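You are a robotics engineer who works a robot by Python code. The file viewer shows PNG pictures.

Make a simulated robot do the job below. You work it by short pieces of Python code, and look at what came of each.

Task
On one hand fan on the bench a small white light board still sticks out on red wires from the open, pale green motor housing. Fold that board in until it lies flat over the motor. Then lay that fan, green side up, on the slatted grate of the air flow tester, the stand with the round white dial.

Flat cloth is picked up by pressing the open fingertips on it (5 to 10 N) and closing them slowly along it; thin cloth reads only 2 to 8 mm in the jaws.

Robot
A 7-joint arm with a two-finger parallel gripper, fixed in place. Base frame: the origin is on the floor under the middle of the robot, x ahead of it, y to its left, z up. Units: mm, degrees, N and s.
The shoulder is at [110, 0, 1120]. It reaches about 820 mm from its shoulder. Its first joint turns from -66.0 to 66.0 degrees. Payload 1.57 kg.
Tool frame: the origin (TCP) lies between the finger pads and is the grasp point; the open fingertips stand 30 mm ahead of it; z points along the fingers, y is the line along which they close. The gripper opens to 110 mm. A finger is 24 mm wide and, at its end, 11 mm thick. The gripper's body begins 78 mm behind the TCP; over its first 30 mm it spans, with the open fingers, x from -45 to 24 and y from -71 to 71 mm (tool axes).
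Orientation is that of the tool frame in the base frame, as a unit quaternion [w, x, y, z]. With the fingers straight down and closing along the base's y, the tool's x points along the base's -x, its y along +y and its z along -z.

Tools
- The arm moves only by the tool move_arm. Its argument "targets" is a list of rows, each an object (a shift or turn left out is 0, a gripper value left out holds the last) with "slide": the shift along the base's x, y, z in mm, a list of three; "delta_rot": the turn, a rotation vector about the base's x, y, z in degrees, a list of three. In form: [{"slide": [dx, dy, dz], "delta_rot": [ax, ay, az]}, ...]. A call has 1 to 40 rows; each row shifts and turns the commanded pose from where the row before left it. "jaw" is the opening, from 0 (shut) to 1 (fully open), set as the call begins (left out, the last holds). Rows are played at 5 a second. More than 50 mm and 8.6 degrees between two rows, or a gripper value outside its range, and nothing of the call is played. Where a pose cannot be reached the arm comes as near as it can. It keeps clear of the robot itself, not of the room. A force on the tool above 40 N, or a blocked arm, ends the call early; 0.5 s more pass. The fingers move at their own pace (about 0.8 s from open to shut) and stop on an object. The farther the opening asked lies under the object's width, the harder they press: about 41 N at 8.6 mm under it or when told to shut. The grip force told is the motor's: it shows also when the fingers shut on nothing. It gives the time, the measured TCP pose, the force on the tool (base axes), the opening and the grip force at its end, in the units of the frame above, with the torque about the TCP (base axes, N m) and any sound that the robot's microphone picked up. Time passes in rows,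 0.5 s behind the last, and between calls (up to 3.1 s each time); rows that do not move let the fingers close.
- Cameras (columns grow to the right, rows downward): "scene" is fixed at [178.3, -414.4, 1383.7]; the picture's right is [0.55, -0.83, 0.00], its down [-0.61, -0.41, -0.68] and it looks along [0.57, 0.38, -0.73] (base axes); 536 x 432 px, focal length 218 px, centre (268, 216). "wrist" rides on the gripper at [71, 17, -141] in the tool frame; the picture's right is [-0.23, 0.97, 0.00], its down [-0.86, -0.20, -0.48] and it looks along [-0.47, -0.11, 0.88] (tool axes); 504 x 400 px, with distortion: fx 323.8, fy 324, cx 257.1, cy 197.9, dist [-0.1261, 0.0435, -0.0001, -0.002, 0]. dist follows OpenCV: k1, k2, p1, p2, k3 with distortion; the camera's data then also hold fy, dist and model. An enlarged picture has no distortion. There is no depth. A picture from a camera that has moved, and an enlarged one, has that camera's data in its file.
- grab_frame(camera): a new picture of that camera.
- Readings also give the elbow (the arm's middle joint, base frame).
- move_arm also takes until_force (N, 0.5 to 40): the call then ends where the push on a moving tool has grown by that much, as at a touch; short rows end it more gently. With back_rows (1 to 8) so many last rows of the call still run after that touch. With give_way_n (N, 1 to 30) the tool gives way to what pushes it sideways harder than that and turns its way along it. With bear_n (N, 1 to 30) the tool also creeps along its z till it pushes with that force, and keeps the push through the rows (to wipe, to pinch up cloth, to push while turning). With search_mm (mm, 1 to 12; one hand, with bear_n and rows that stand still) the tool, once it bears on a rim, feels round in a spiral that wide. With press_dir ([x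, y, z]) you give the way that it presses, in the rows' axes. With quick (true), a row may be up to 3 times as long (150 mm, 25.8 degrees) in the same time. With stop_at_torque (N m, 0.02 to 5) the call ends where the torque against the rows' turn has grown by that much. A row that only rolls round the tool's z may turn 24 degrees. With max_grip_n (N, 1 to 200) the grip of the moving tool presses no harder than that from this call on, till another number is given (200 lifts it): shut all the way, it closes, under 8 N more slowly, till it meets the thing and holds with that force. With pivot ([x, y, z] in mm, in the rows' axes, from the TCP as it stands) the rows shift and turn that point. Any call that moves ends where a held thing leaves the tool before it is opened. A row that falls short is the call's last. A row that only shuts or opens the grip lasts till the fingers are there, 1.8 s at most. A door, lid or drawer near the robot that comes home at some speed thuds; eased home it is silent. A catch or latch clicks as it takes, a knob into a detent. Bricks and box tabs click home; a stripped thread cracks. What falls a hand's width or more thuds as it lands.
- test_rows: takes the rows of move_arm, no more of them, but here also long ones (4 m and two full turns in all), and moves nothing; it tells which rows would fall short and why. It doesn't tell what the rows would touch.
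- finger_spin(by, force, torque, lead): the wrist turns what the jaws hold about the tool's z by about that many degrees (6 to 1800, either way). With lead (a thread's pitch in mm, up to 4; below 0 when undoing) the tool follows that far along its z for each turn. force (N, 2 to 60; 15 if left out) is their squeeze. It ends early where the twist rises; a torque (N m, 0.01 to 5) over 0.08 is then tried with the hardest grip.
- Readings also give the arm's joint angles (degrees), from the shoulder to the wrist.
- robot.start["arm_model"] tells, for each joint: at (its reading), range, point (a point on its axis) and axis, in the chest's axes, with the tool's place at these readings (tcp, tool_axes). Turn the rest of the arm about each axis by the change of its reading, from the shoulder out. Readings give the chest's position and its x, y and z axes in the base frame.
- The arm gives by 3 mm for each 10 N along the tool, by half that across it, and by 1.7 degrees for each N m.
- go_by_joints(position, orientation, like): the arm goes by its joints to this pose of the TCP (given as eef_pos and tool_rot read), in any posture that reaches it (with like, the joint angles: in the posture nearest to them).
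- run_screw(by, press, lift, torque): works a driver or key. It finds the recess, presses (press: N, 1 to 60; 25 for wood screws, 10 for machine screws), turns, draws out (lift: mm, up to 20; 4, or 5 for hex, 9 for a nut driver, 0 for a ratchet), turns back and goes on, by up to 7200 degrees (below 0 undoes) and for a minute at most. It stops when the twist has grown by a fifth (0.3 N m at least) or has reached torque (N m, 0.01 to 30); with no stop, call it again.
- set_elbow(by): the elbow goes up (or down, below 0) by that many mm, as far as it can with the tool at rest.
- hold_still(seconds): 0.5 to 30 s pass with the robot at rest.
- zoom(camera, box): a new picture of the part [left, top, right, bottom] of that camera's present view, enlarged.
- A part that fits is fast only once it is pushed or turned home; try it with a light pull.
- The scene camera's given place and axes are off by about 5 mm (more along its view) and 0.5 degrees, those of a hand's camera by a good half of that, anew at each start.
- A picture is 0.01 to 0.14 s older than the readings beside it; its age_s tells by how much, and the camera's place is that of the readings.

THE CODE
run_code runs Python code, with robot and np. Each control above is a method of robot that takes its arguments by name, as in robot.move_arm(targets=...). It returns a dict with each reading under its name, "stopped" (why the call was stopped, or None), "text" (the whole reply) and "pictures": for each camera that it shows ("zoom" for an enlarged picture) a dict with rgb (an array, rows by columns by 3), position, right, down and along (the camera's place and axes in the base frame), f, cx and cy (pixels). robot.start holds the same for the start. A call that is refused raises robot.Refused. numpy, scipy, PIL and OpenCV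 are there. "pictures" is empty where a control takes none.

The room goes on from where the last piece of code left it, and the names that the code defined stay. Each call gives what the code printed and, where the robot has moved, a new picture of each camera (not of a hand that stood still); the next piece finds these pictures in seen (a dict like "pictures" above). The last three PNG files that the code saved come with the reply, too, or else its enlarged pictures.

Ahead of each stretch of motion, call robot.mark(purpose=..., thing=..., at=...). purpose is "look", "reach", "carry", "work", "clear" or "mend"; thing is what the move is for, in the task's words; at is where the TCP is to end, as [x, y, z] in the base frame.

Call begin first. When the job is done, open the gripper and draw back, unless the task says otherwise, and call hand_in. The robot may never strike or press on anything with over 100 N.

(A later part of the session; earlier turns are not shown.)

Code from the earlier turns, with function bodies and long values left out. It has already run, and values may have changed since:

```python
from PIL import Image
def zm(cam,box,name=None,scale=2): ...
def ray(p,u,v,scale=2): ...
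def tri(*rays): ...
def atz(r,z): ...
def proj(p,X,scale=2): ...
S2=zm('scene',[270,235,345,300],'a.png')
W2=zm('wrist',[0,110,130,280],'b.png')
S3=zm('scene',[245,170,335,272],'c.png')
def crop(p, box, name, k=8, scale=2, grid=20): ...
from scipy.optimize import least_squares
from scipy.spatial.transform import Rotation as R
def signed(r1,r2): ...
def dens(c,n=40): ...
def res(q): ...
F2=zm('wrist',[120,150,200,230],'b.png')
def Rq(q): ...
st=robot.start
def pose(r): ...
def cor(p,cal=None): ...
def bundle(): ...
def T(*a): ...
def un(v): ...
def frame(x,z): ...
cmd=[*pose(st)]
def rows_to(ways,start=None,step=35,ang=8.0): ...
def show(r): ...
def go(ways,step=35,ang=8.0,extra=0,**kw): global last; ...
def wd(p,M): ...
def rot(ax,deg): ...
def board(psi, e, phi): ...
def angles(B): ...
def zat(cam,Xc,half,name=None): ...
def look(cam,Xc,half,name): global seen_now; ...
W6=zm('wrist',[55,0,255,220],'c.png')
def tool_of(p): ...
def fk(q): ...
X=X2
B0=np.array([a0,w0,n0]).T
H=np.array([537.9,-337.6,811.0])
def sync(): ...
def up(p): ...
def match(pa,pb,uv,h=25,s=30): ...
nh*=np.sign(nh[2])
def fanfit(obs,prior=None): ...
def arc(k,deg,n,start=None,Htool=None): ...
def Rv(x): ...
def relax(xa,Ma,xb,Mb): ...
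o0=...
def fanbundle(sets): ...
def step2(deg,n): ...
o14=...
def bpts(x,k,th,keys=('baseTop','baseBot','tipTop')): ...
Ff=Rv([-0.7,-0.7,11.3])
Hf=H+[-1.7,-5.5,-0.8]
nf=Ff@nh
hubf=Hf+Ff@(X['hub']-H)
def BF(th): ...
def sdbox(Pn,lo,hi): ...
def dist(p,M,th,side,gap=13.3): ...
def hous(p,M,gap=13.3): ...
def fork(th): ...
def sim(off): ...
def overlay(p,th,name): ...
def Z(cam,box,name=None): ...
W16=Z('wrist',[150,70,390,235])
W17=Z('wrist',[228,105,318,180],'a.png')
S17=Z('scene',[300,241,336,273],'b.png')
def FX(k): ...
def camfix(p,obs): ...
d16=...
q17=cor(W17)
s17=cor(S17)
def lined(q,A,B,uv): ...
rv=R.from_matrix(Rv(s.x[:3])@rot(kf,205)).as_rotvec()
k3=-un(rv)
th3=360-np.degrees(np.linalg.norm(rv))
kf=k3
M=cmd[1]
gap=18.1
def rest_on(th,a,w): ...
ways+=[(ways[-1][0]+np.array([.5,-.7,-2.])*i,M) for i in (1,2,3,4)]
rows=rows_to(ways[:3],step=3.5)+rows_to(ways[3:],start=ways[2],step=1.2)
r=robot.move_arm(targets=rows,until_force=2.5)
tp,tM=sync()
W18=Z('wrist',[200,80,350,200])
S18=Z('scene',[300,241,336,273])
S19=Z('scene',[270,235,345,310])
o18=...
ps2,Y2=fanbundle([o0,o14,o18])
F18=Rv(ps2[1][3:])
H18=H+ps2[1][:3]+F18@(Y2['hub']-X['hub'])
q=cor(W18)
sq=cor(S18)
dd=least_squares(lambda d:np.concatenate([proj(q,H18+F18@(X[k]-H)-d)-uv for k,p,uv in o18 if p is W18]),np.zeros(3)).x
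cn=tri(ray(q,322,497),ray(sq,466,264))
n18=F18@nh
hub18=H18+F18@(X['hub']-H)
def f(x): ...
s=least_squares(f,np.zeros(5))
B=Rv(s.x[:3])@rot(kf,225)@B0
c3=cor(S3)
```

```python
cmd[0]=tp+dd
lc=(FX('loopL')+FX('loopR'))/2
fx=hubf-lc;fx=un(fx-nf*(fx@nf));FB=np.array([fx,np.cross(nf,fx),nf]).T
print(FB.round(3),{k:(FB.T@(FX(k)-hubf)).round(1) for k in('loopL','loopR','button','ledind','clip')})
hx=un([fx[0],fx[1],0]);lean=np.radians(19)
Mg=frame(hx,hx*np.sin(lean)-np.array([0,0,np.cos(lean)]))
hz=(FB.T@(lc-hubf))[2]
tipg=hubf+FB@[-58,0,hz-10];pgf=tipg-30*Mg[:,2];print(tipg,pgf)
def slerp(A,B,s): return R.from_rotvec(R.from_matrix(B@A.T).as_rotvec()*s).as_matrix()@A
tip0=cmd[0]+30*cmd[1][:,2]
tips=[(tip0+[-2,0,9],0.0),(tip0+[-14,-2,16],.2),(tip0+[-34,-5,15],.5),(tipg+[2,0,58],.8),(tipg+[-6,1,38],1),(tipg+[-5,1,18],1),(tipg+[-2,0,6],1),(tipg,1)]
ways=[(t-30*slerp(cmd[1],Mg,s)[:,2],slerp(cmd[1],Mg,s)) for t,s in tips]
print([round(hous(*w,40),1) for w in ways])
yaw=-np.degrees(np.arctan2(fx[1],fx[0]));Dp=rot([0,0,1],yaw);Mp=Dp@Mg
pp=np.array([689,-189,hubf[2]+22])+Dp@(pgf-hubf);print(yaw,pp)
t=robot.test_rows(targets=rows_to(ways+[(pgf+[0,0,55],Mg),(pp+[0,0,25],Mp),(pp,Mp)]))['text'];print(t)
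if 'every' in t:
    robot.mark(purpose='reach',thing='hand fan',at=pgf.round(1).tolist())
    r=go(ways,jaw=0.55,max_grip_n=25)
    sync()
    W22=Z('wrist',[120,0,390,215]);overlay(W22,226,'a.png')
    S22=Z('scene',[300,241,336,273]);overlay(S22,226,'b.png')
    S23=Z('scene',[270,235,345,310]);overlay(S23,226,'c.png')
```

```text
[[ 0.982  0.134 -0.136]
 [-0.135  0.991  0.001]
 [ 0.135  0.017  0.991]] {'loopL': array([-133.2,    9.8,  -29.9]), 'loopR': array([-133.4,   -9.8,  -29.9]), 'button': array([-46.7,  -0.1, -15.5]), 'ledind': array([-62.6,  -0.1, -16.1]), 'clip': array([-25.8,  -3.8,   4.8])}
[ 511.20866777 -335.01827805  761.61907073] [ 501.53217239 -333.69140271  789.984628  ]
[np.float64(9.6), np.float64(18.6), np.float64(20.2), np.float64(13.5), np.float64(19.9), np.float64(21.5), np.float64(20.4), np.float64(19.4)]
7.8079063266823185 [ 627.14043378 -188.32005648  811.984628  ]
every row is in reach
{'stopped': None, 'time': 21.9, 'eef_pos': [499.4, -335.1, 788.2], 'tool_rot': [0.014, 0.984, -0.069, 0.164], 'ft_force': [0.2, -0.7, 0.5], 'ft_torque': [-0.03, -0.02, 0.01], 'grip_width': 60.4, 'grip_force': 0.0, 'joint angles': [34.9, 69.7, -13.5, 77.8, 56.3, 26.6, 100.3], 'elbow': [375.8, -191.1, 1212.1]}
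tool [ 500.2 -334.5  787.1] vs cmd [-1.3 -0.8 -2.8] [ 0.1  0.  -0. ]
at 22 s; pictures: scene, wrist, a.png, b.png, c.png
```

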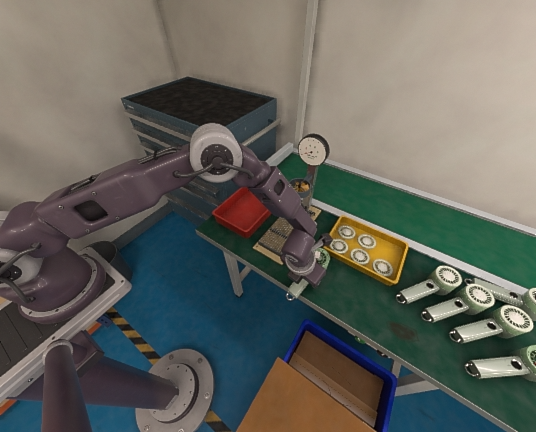

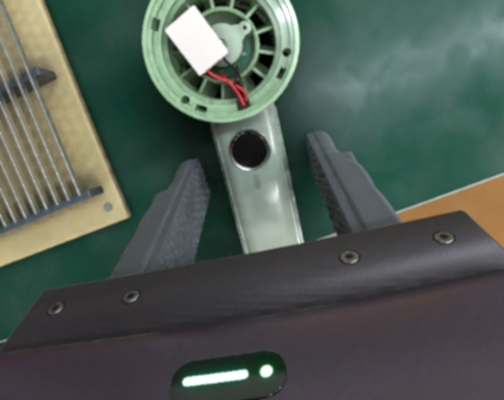

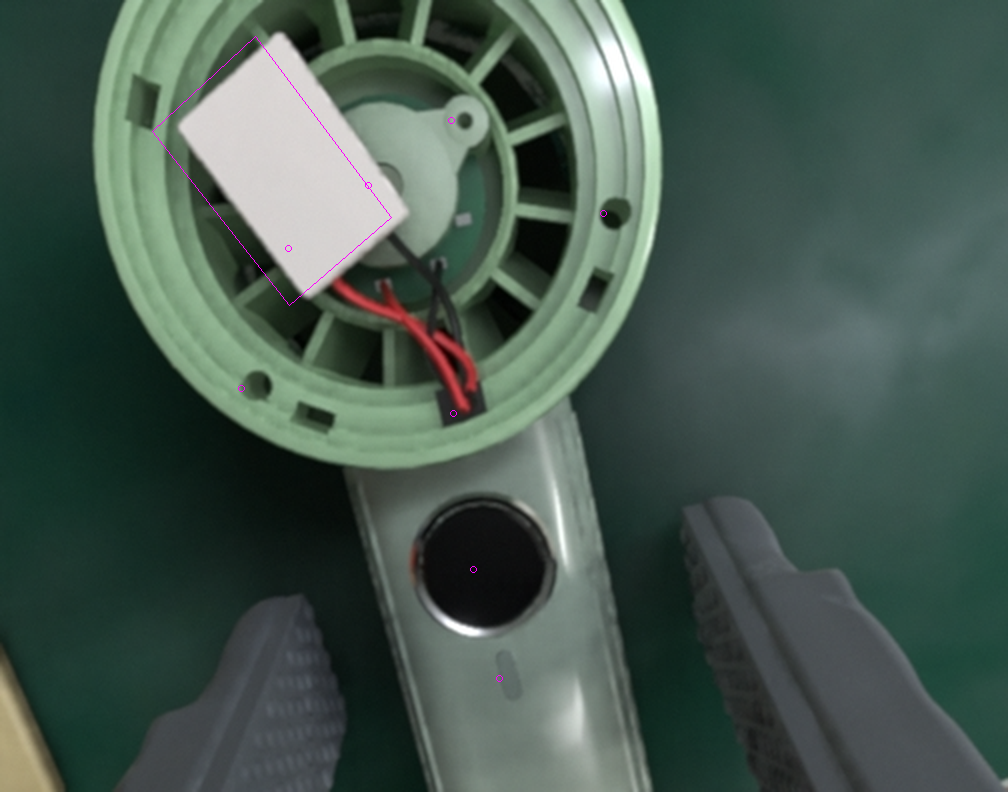

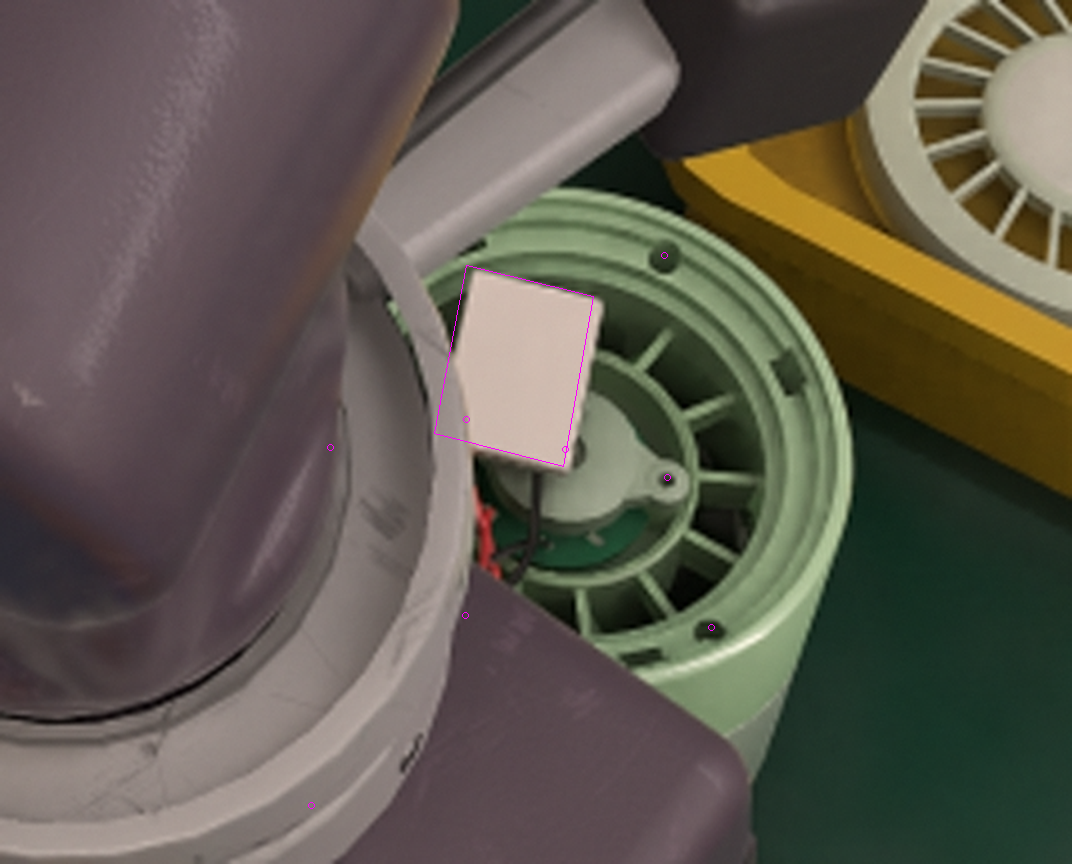

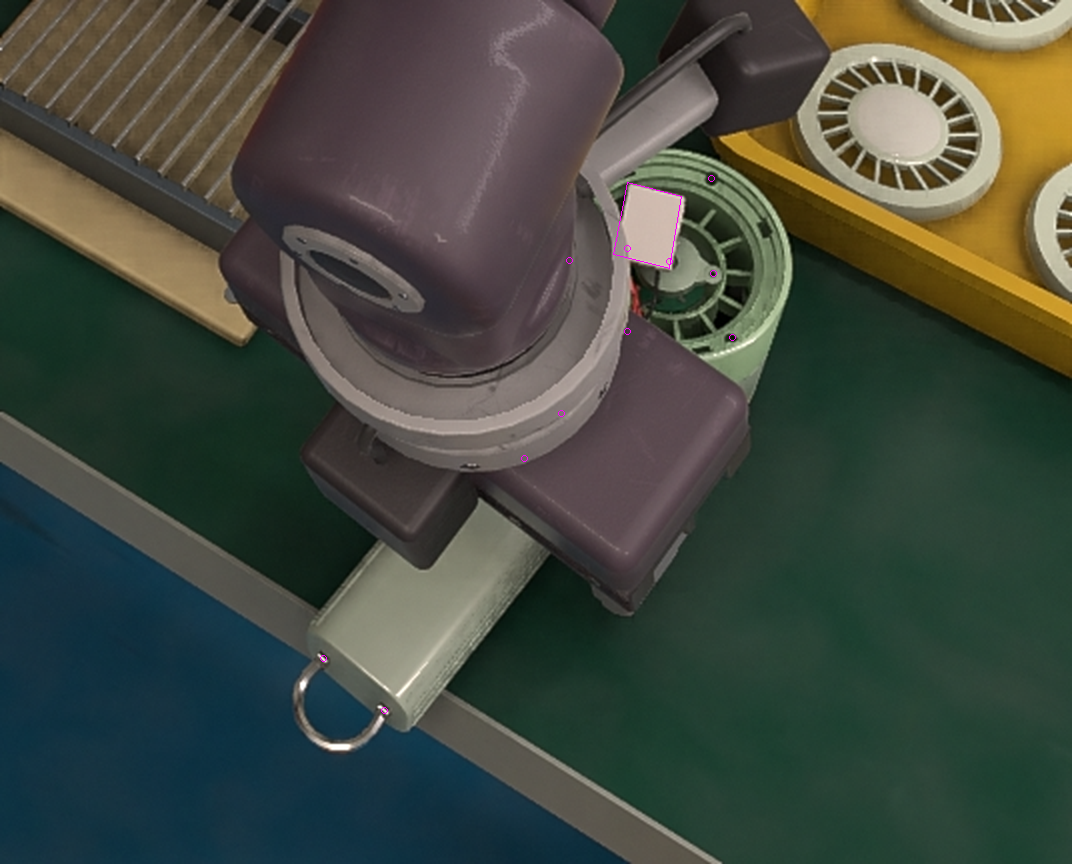

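```python
d22=camfix(W22,{'earR':(464,120),'holeR':(615,213),'sqR':(597,291),'sqfarL':(144,101),'holeL':(257,385),'sqL':(313,417),'chip':(463,219),'blk':(438,263),'red':(384,285),'button':(484,565),'ledind':(509,675)})
q=cor(W22);q['position']=q['position']+d22;sq=cor(S22)
Cs=[]
for a,b in (((178,126),(473,268)),((280,31),(603,302)),((409,212),(570,468))):
    c,e=tri(ray(q,*a),ray(sq,*b));Cs.append(c);print((FB.T@(c-hubf)).round(1),e)
nn=un(np.cross(Cs[1]-Cs[0],Cs[2]-Cs[1]));print('tilt',np.degrees(np.arccos(abs(nn@nf))),FB.T@nn)
tp,tM=tool_of(W22);tp=tp+d22;print('tip in fan',FB.T@(tp+30*tM[:,2]-hubf),tp)
```

```text
cam offset [-0.   1.4  1.5]
[ 9.6 19.6  5.2] [0.1, 0.1]
[16.1  6.5  3.8] [0.0, 0.0]
[-4.2 -2.6  5.5] [0.0, 0.0]
tilt 6.7658725873168155 [-0.10635414  0.05068118 -0.99303586]
tip in fan [-59.56343006   0.42237453 -41.00517711] [ 500.20862528 -333.10163324  788.66470395]
at 22 s; pictures: none, as the robot has not moved
```

```python
r=robot.move_arm(targets=[{'slide':[0,0,0]}],jaw=0,max_grip_n=25);show(r)
if 25<r['grip_width']<45:
    robot.mark(purpose='carry',thing='hand fan',at=pp.round(1).tolist())
    d=pp-pgf
    pts_=[([0,0,6],0),([0,1,22],0),([1,7,44],.1),([10,27,59],.25),([32,60,62],.5),([60,95,61],.7),([88,123,57],.9),([112,140,50],1),([d[0]-2,d[1],41],1),([d[0],d[1],34],1)]
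    ways=[(pgf+a,slerp(Mg,Mp,s)) for a,s in pts_]
    r=go(ways,step=48);sync()
    W24=Z('wrist',[120,0,390,215]);Image.fromarray(np.dstack([up(W22),up(W24),up(W24)])).save('a.png')
    S24=Z('scene',[245,170,335,272],'b.png')
```

```text
{'stopped': None, 'time': 23.5, 'eef_pos': [499.4, -335.3, 788.4], 'tool_rot': [0.014, 0.984, -0.068, 0.166], 'ft_force': [-0.3, 0.3, 0.6], 'ft_torque': [-0.03, 0.01, 0.02], 'grip_width': 32.4, 'grip_force': 23.5, 'joint angles': [34.9, 69.7, -13.5, 77.9, 56.3, 26.5, 100.2], 'elbow': [375.8, -191.1, 1212.1]}
{'stopped': None, 'time': 26.0, 'eef_pos': [625.1, -187.6, 822.7], 'tool_rot': [0.004, 0.986, 0.001, 0.167], 'ft_force': [0.2, 0.3, -1.4], 'ft_torque': [0.0, 0.05, 0.01], 'grip_width': 32.2, 'grip_force': 23.4, 'joint angles': [8.3, 68.9, -21.0, 72.1, 51.3, 30.4, 124.1], 'elbow': [429.0, -56.3, 1219.5]}
tool [ 626.4 -187.   823.2] vs cmd [-0.8  1.3 -0.8] [-0.3 -0.2  0. ]
at 26 s; pictures: scene, wrist, a.png, b.png
```

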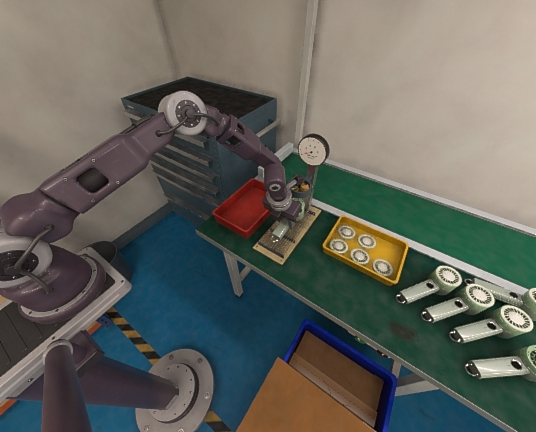

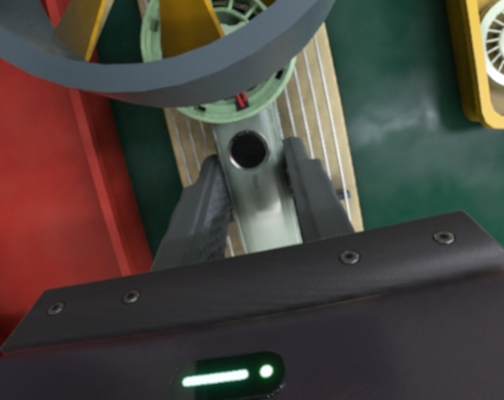

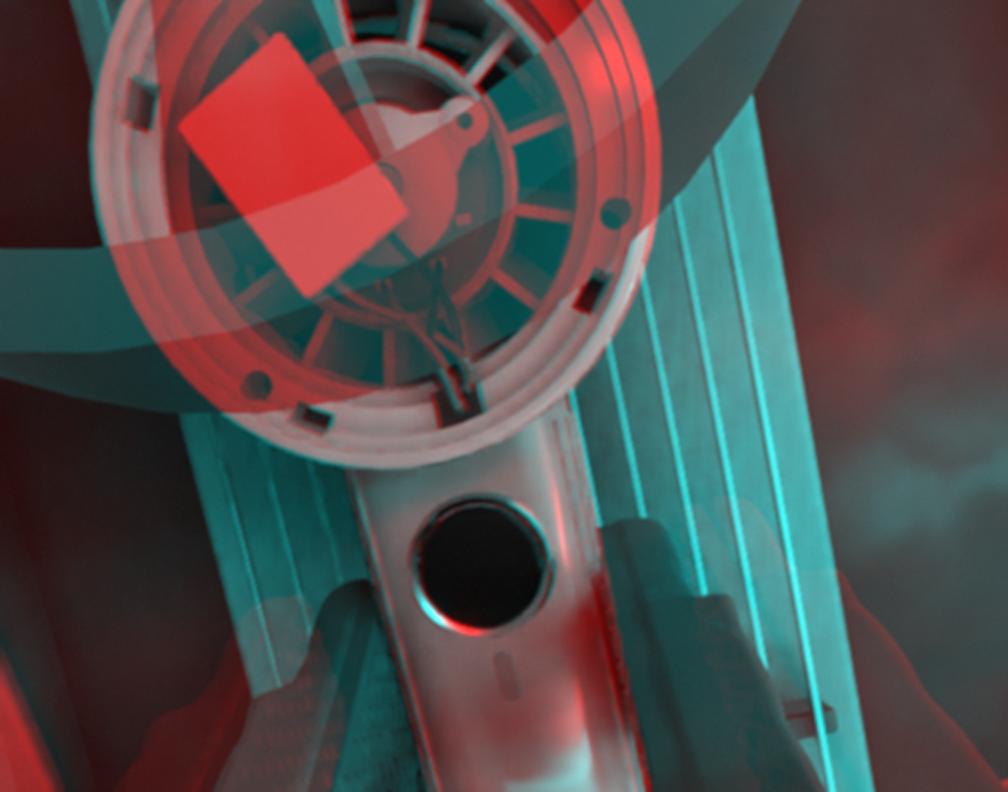

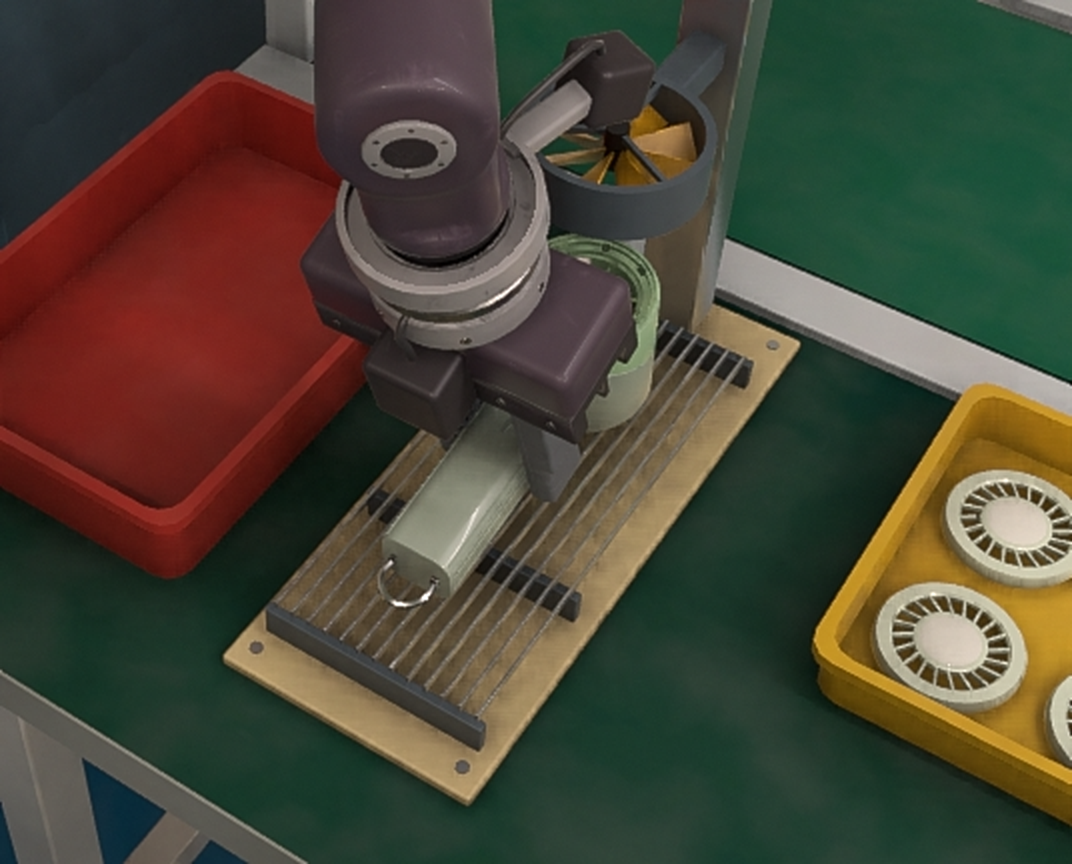

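```python
rows=[{'slide':[0,-.4,-4]}]*2+[{'slide':[0,0,-1.2]}]*9
r=robot.move_arm(targets=rows,until_force=3);show(r)
cmd[0]=sync()[0]
W25=Z('wrist',[120,0,390,215]);Image.fromarray(np.dstack([up(W24),up(W25),up(W25)])).save('a.png')
S25=Z('scene',[255,195,320,260],'b.png')
```

```text
{'stopped': "stopped in row 4: the force on the tool changed by as much as was asked; the commanded pose now lies on the row's line, as far along as the tool got", 'time': 27.2, 'eef_pos': [623.3, -190.4, 816.2], 'tool_rot': [0.004, 0.986, 0.002, 0.165], 'ft_force': [0.0, -1.3, 0.4], 'ft_torque': [0.0, 0.1, 0.02], 'grip_width': 32.2, 'grip_force': 23.0, 'joint angles': [8.6, 69.8, -20.7, 71.5, 51.4, 30.2, 123.8], 'elbow': [431.2, -58.9, 1212.7]}
tool [ 626.9 -188.1  816.7] vs cmd [-0.3  0.2 -7.2] [-0.3  0.1  0.1]
at 27 s; pictures: scene, wrist, a.png, b.png
```

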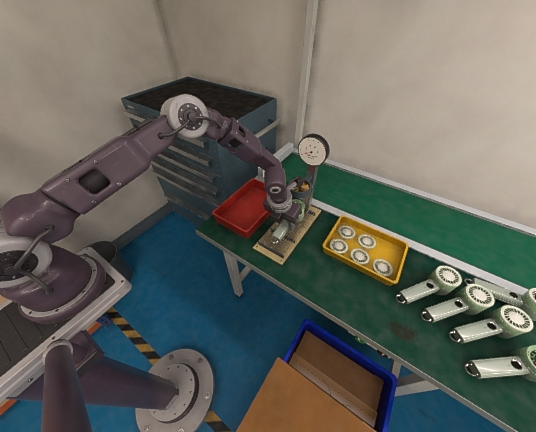

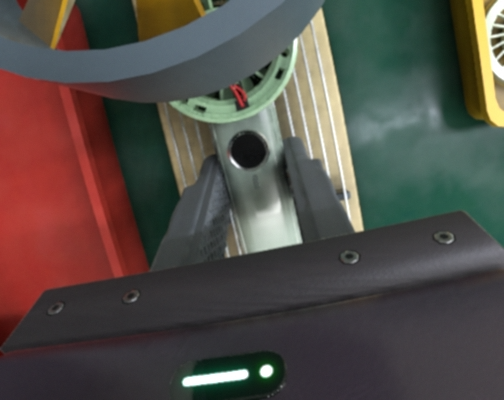

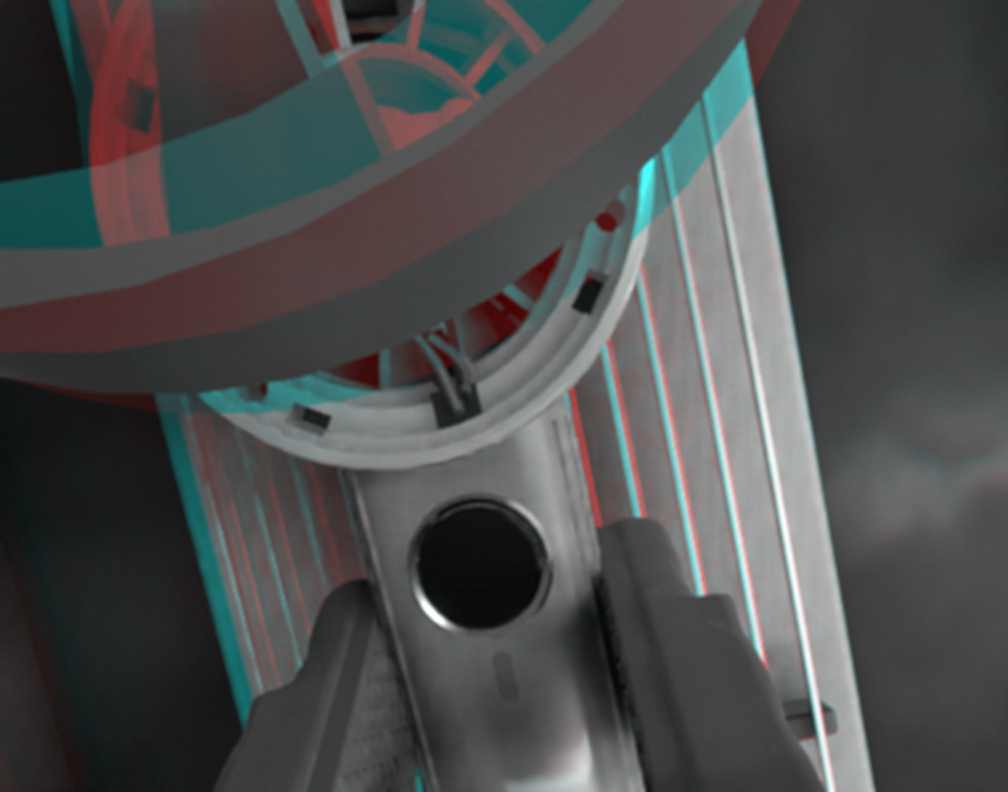

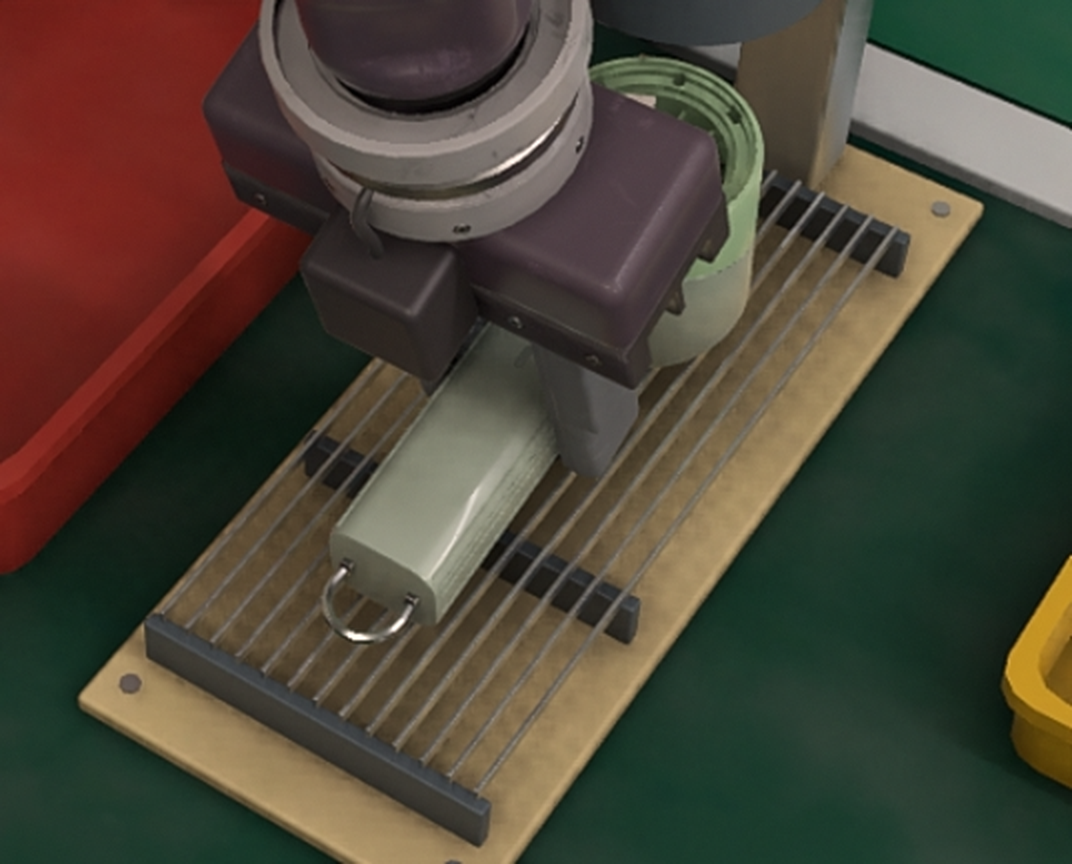

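```python
h=robot.hold_still(seconds=0.6);show(h)
print('bench edge',T((S2,(0,527)),(W6,(0,268))))
for z in (744,748,752): print(z,atz(ray(cor(S2),100,588),z)[0],atz(ray(cor(W6),265,437),z)[0],atz(ray(cor(W2),500,66),z)[0])
print('loop now',atz(ray(cor(S25),379,584),lc[2]+28),'expected',pp+Dp@(lc-pgf))
```

```text
{'stopped': None, 'time': 27.9, 'eef_pos': [623.5, -190.9, 816.2], 'tool_rot': [0.003, 0.986, -0.001, 0.165], 'ft_force': [0.7, 1.5, 0.4], 'ft_torque': [0.08, 0.16, -0.09], 'grip_width': 32.2, 'grip_force': 23.3, 'joint angles': [8.7, 69.9, -20.8, 71.3, 51.3, 30.4, 124.1], 'elbow': [426.9, -54.8, 1214.3]}
bench edge (array([ 449.7, -228.5,  835. ]), [37.4, 37.4])
744 455.2 450.5 452.1
748 453.5 451.5 451.6
752 451.7 452.5 451.0
loop now [ 559.6 -187.6  789.4] expected [ 560.9495315  -188.49057576  783.37024727]
at 28 s; pictures: scene, wrist
```

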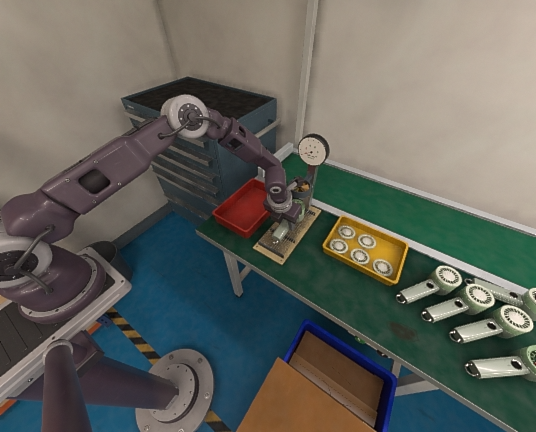

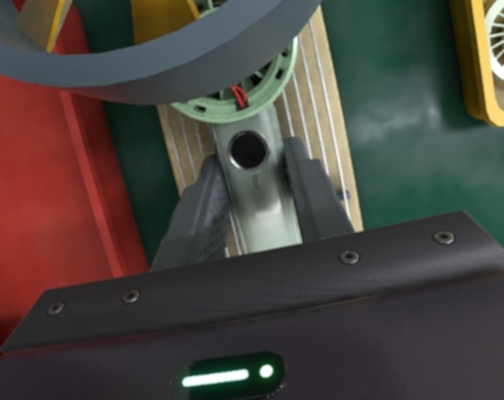

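```python
pv=(np.array([563,-188.5,775.])-cmd[0]).tolist()
r=robot.move_arm(targets=[{'delta_rot':[0,0.6,0]}]*5,pivot=pv,until_force=2.5);show(r)
cmd[:]=sync()
S26=Z('scene',[255,195,320,260],'b.png')
```

```text
{'stopped': "stopped in row 5: the force on the tool changed by as much as was asked; the commanded pose now lies on the row's line, as far along as the tool got", 'time': 29.3, 'eef_pos': [627.3, -190.3, 815.6], 'tool_rot': [0.003, 0.989, 0.0, 0.151], 'ft_force': [0.5, 0.9, 0.2], 'ft_torque': [0.01, -0.07, -0.04], 'grip_width': 32.2, 'grip_force': 23.6, 'joint angles': [7.9, 71.1, -22.6, 68.8, 49.5, 33.3, 127.4], 'elbow': [433.3, -53.5, 1205.5]}
tool [ 628.4 -188.8  815.5] vs cmd [ 1.5 -0.6 -1.3] [-0.1  1.7  0. ]
at 29 s; pictures: scene, wrist, b.png
```

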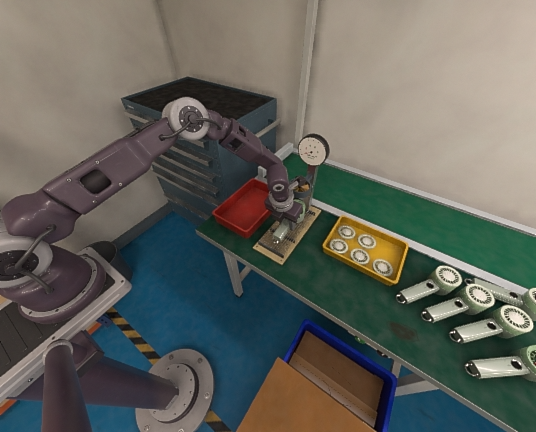

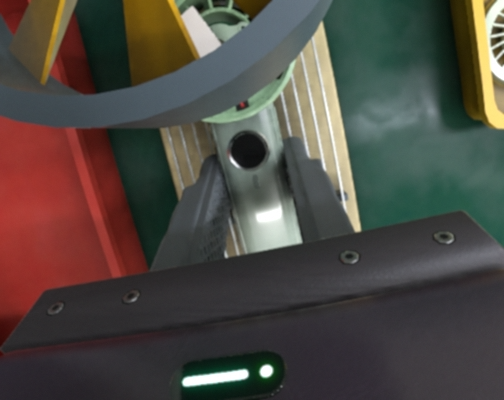

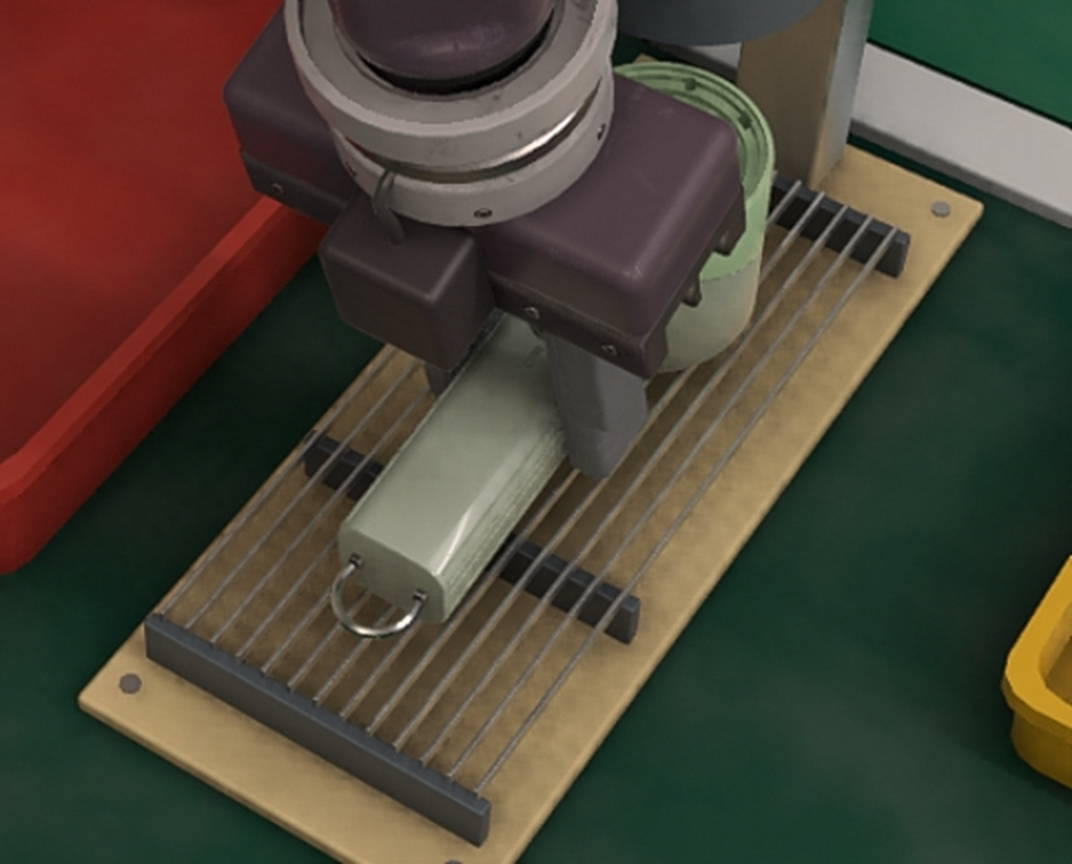

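```python
p0=cmd[0].copy();M=cmd[1]
ways=[(p0+a,M) for a in ([-4,0,12],[-14,0,40],[-34,3,72],[-66,18,100],[-95,34,116],[-105,40,120])]
print(robot.test_rows(targets=rows_to(ways,step=48))['text'])
robot.mark(purpose='clear',thing='hand fan',at=ways[-1][0].round(1).tolist())
r=robot.move_arm(targets=[{'slide':[0,0,0]}],jaw=0.65);show(r)
if r['grip_width']>55:
    r=go(ways,step=48)
S27=Z('scene',[255,185,325,268],'a.png')
u,v=proj(cor(dict(st['pictures']['scene'],cam='s')),[693,-189,833],scale=1)
S28=Z('scene',[int(u-17),int(v-13),int(u+17),int(v+15)],'b.png')
S29=robot.grab_frame(camera='scene')['pictures']['scene']
Image.fromarray(np.dstack([up(st['pictures']['scene']),up(S29),up(S29)])).save('c.png')
```

```text
every row is in reach
{'stopped': None, 'time': 30.0, 'eef_pos': [626.4, -189.5, 814.7], 'tool_rot': [0.002, 0.989, -0.001, 0.146], 'ft_force': [0.0, -0.4, 0.5], 'ft_torque': [0.01, -0.02, 0.0], 'grip_width': 71.3, 'grip_force': 0.0, 'joint angles': [7.6, 71.5, -23.1, 68.1, 48.9, 34.3, 128.5], 'elbow': [433.9, -52.8, 1203.5]}
{'stopped': None, 'time': 31.7, 'eef_pos': [521.4, -149.6, 935.1], 'tool_rot': [0.002, 0.989, 0.0, 0.146], 'ft_force': [-0.1, 0.0, -0.1], 'ft_torque': [-0.02, 0.0, 0.04], 'grip_width': 71.3, 'grip_force': 0.0, 'joint angles': [1.9, 43.2, -25.3, 103.9, 51.6, 28.5, 117.0], 'elbow': [358.5, -20.9, 1350.5]}
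at 32 s; pictures: scene, wrist, a.png, b.png, c.png
```

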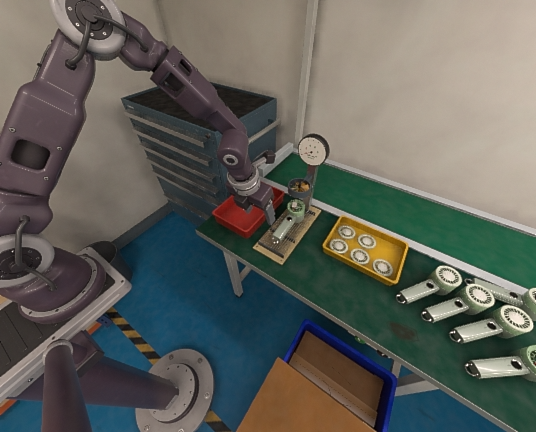

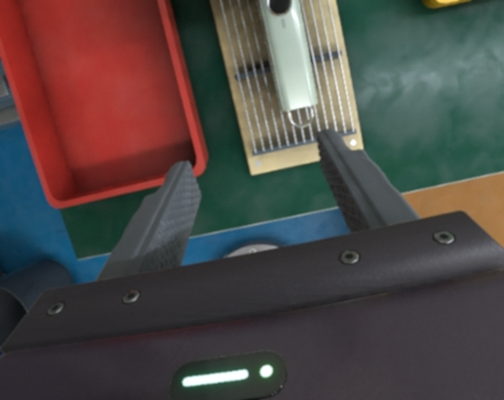

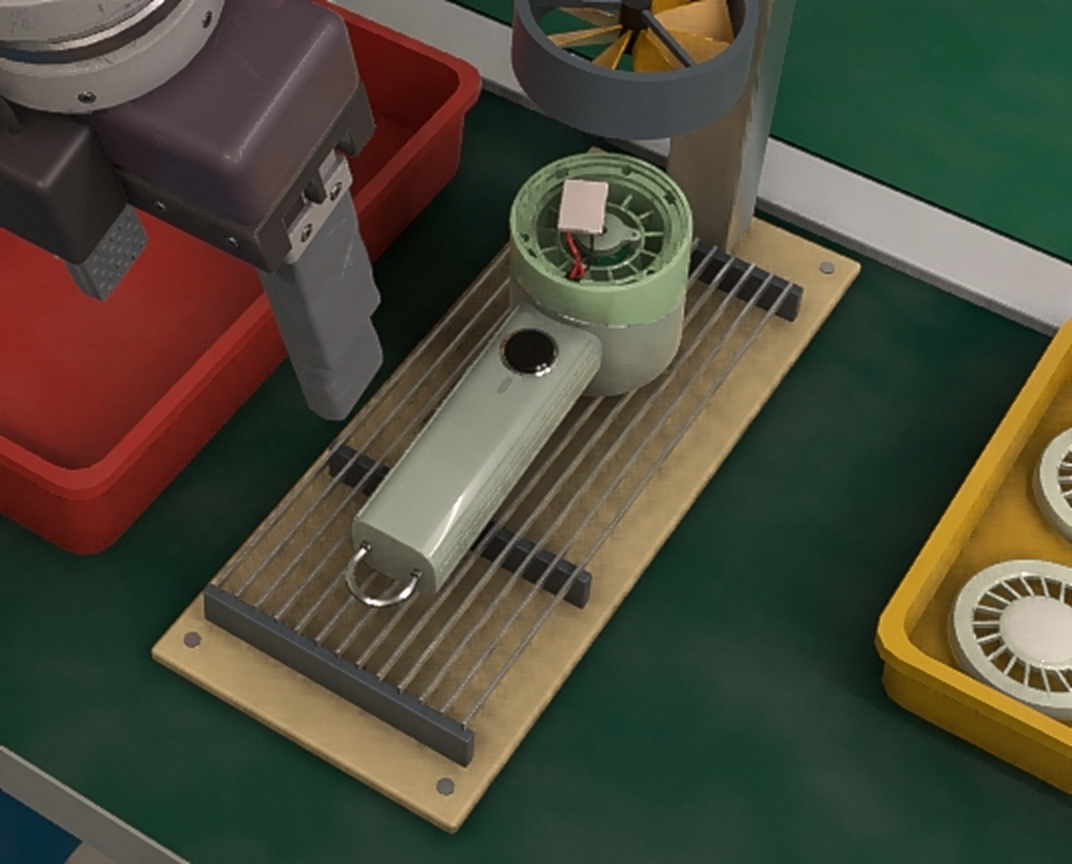

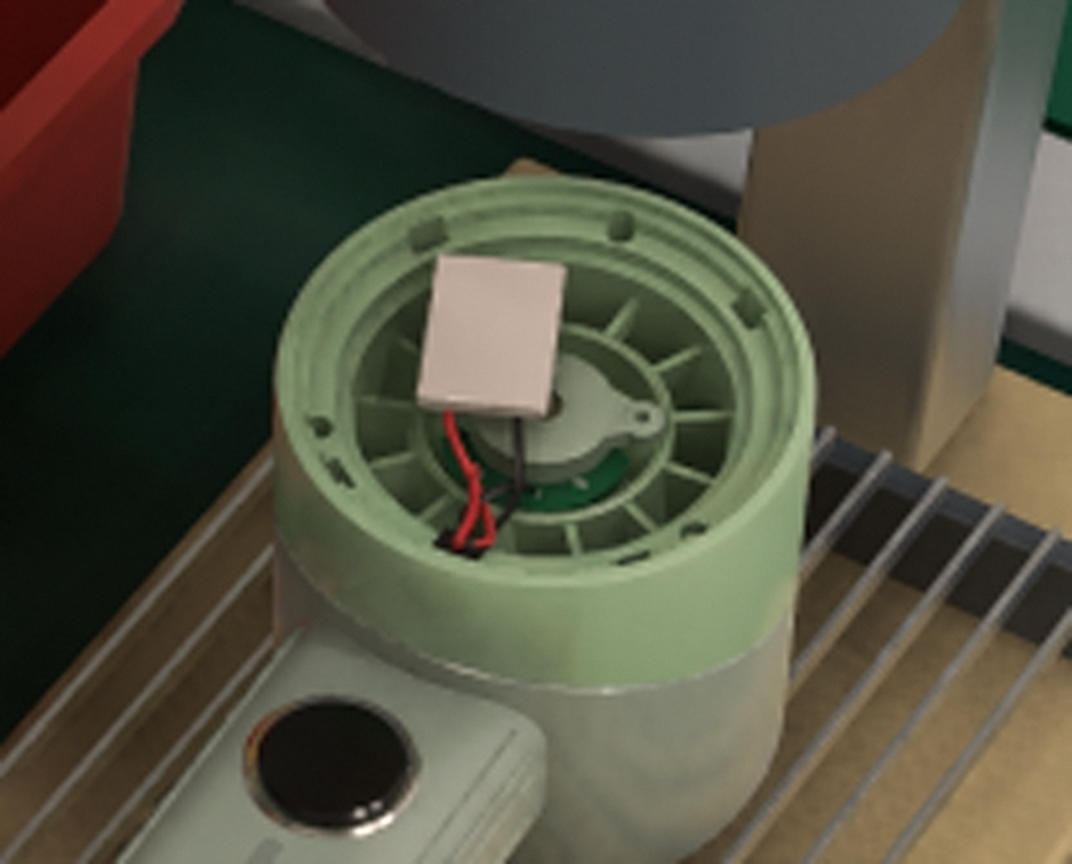

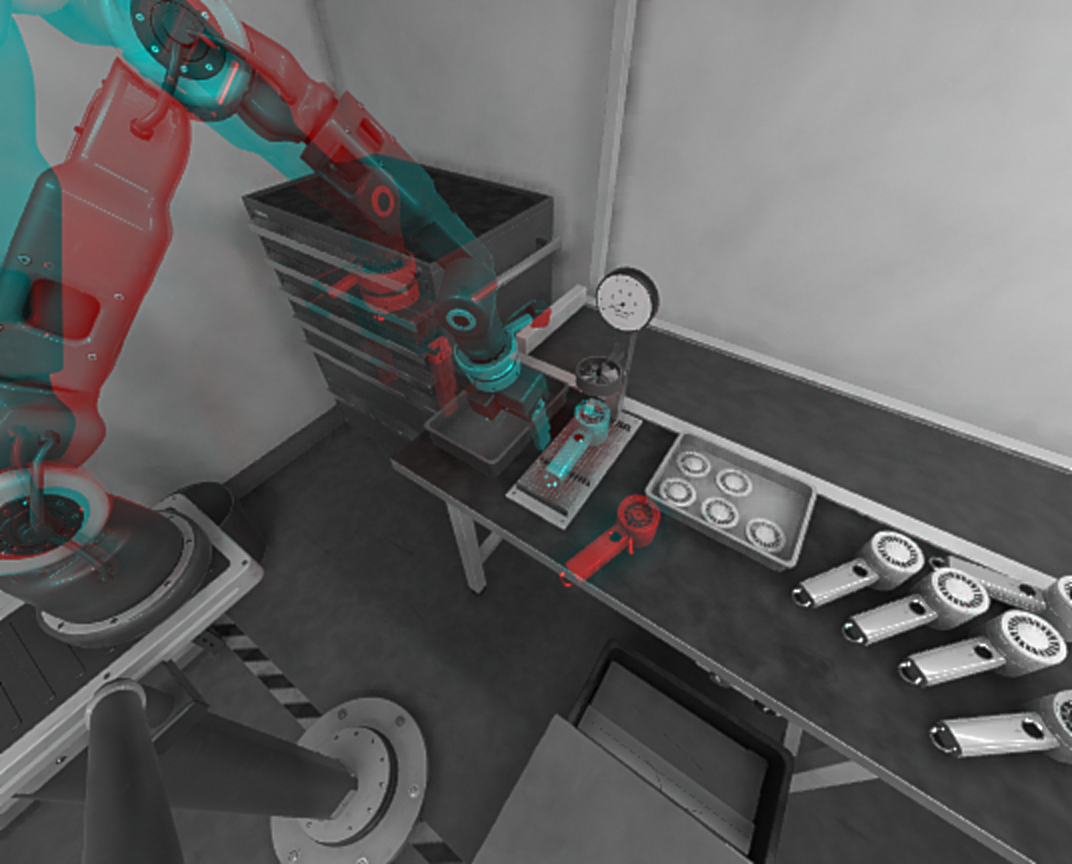

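Request:
hand_in()

```text
Handed in.
```

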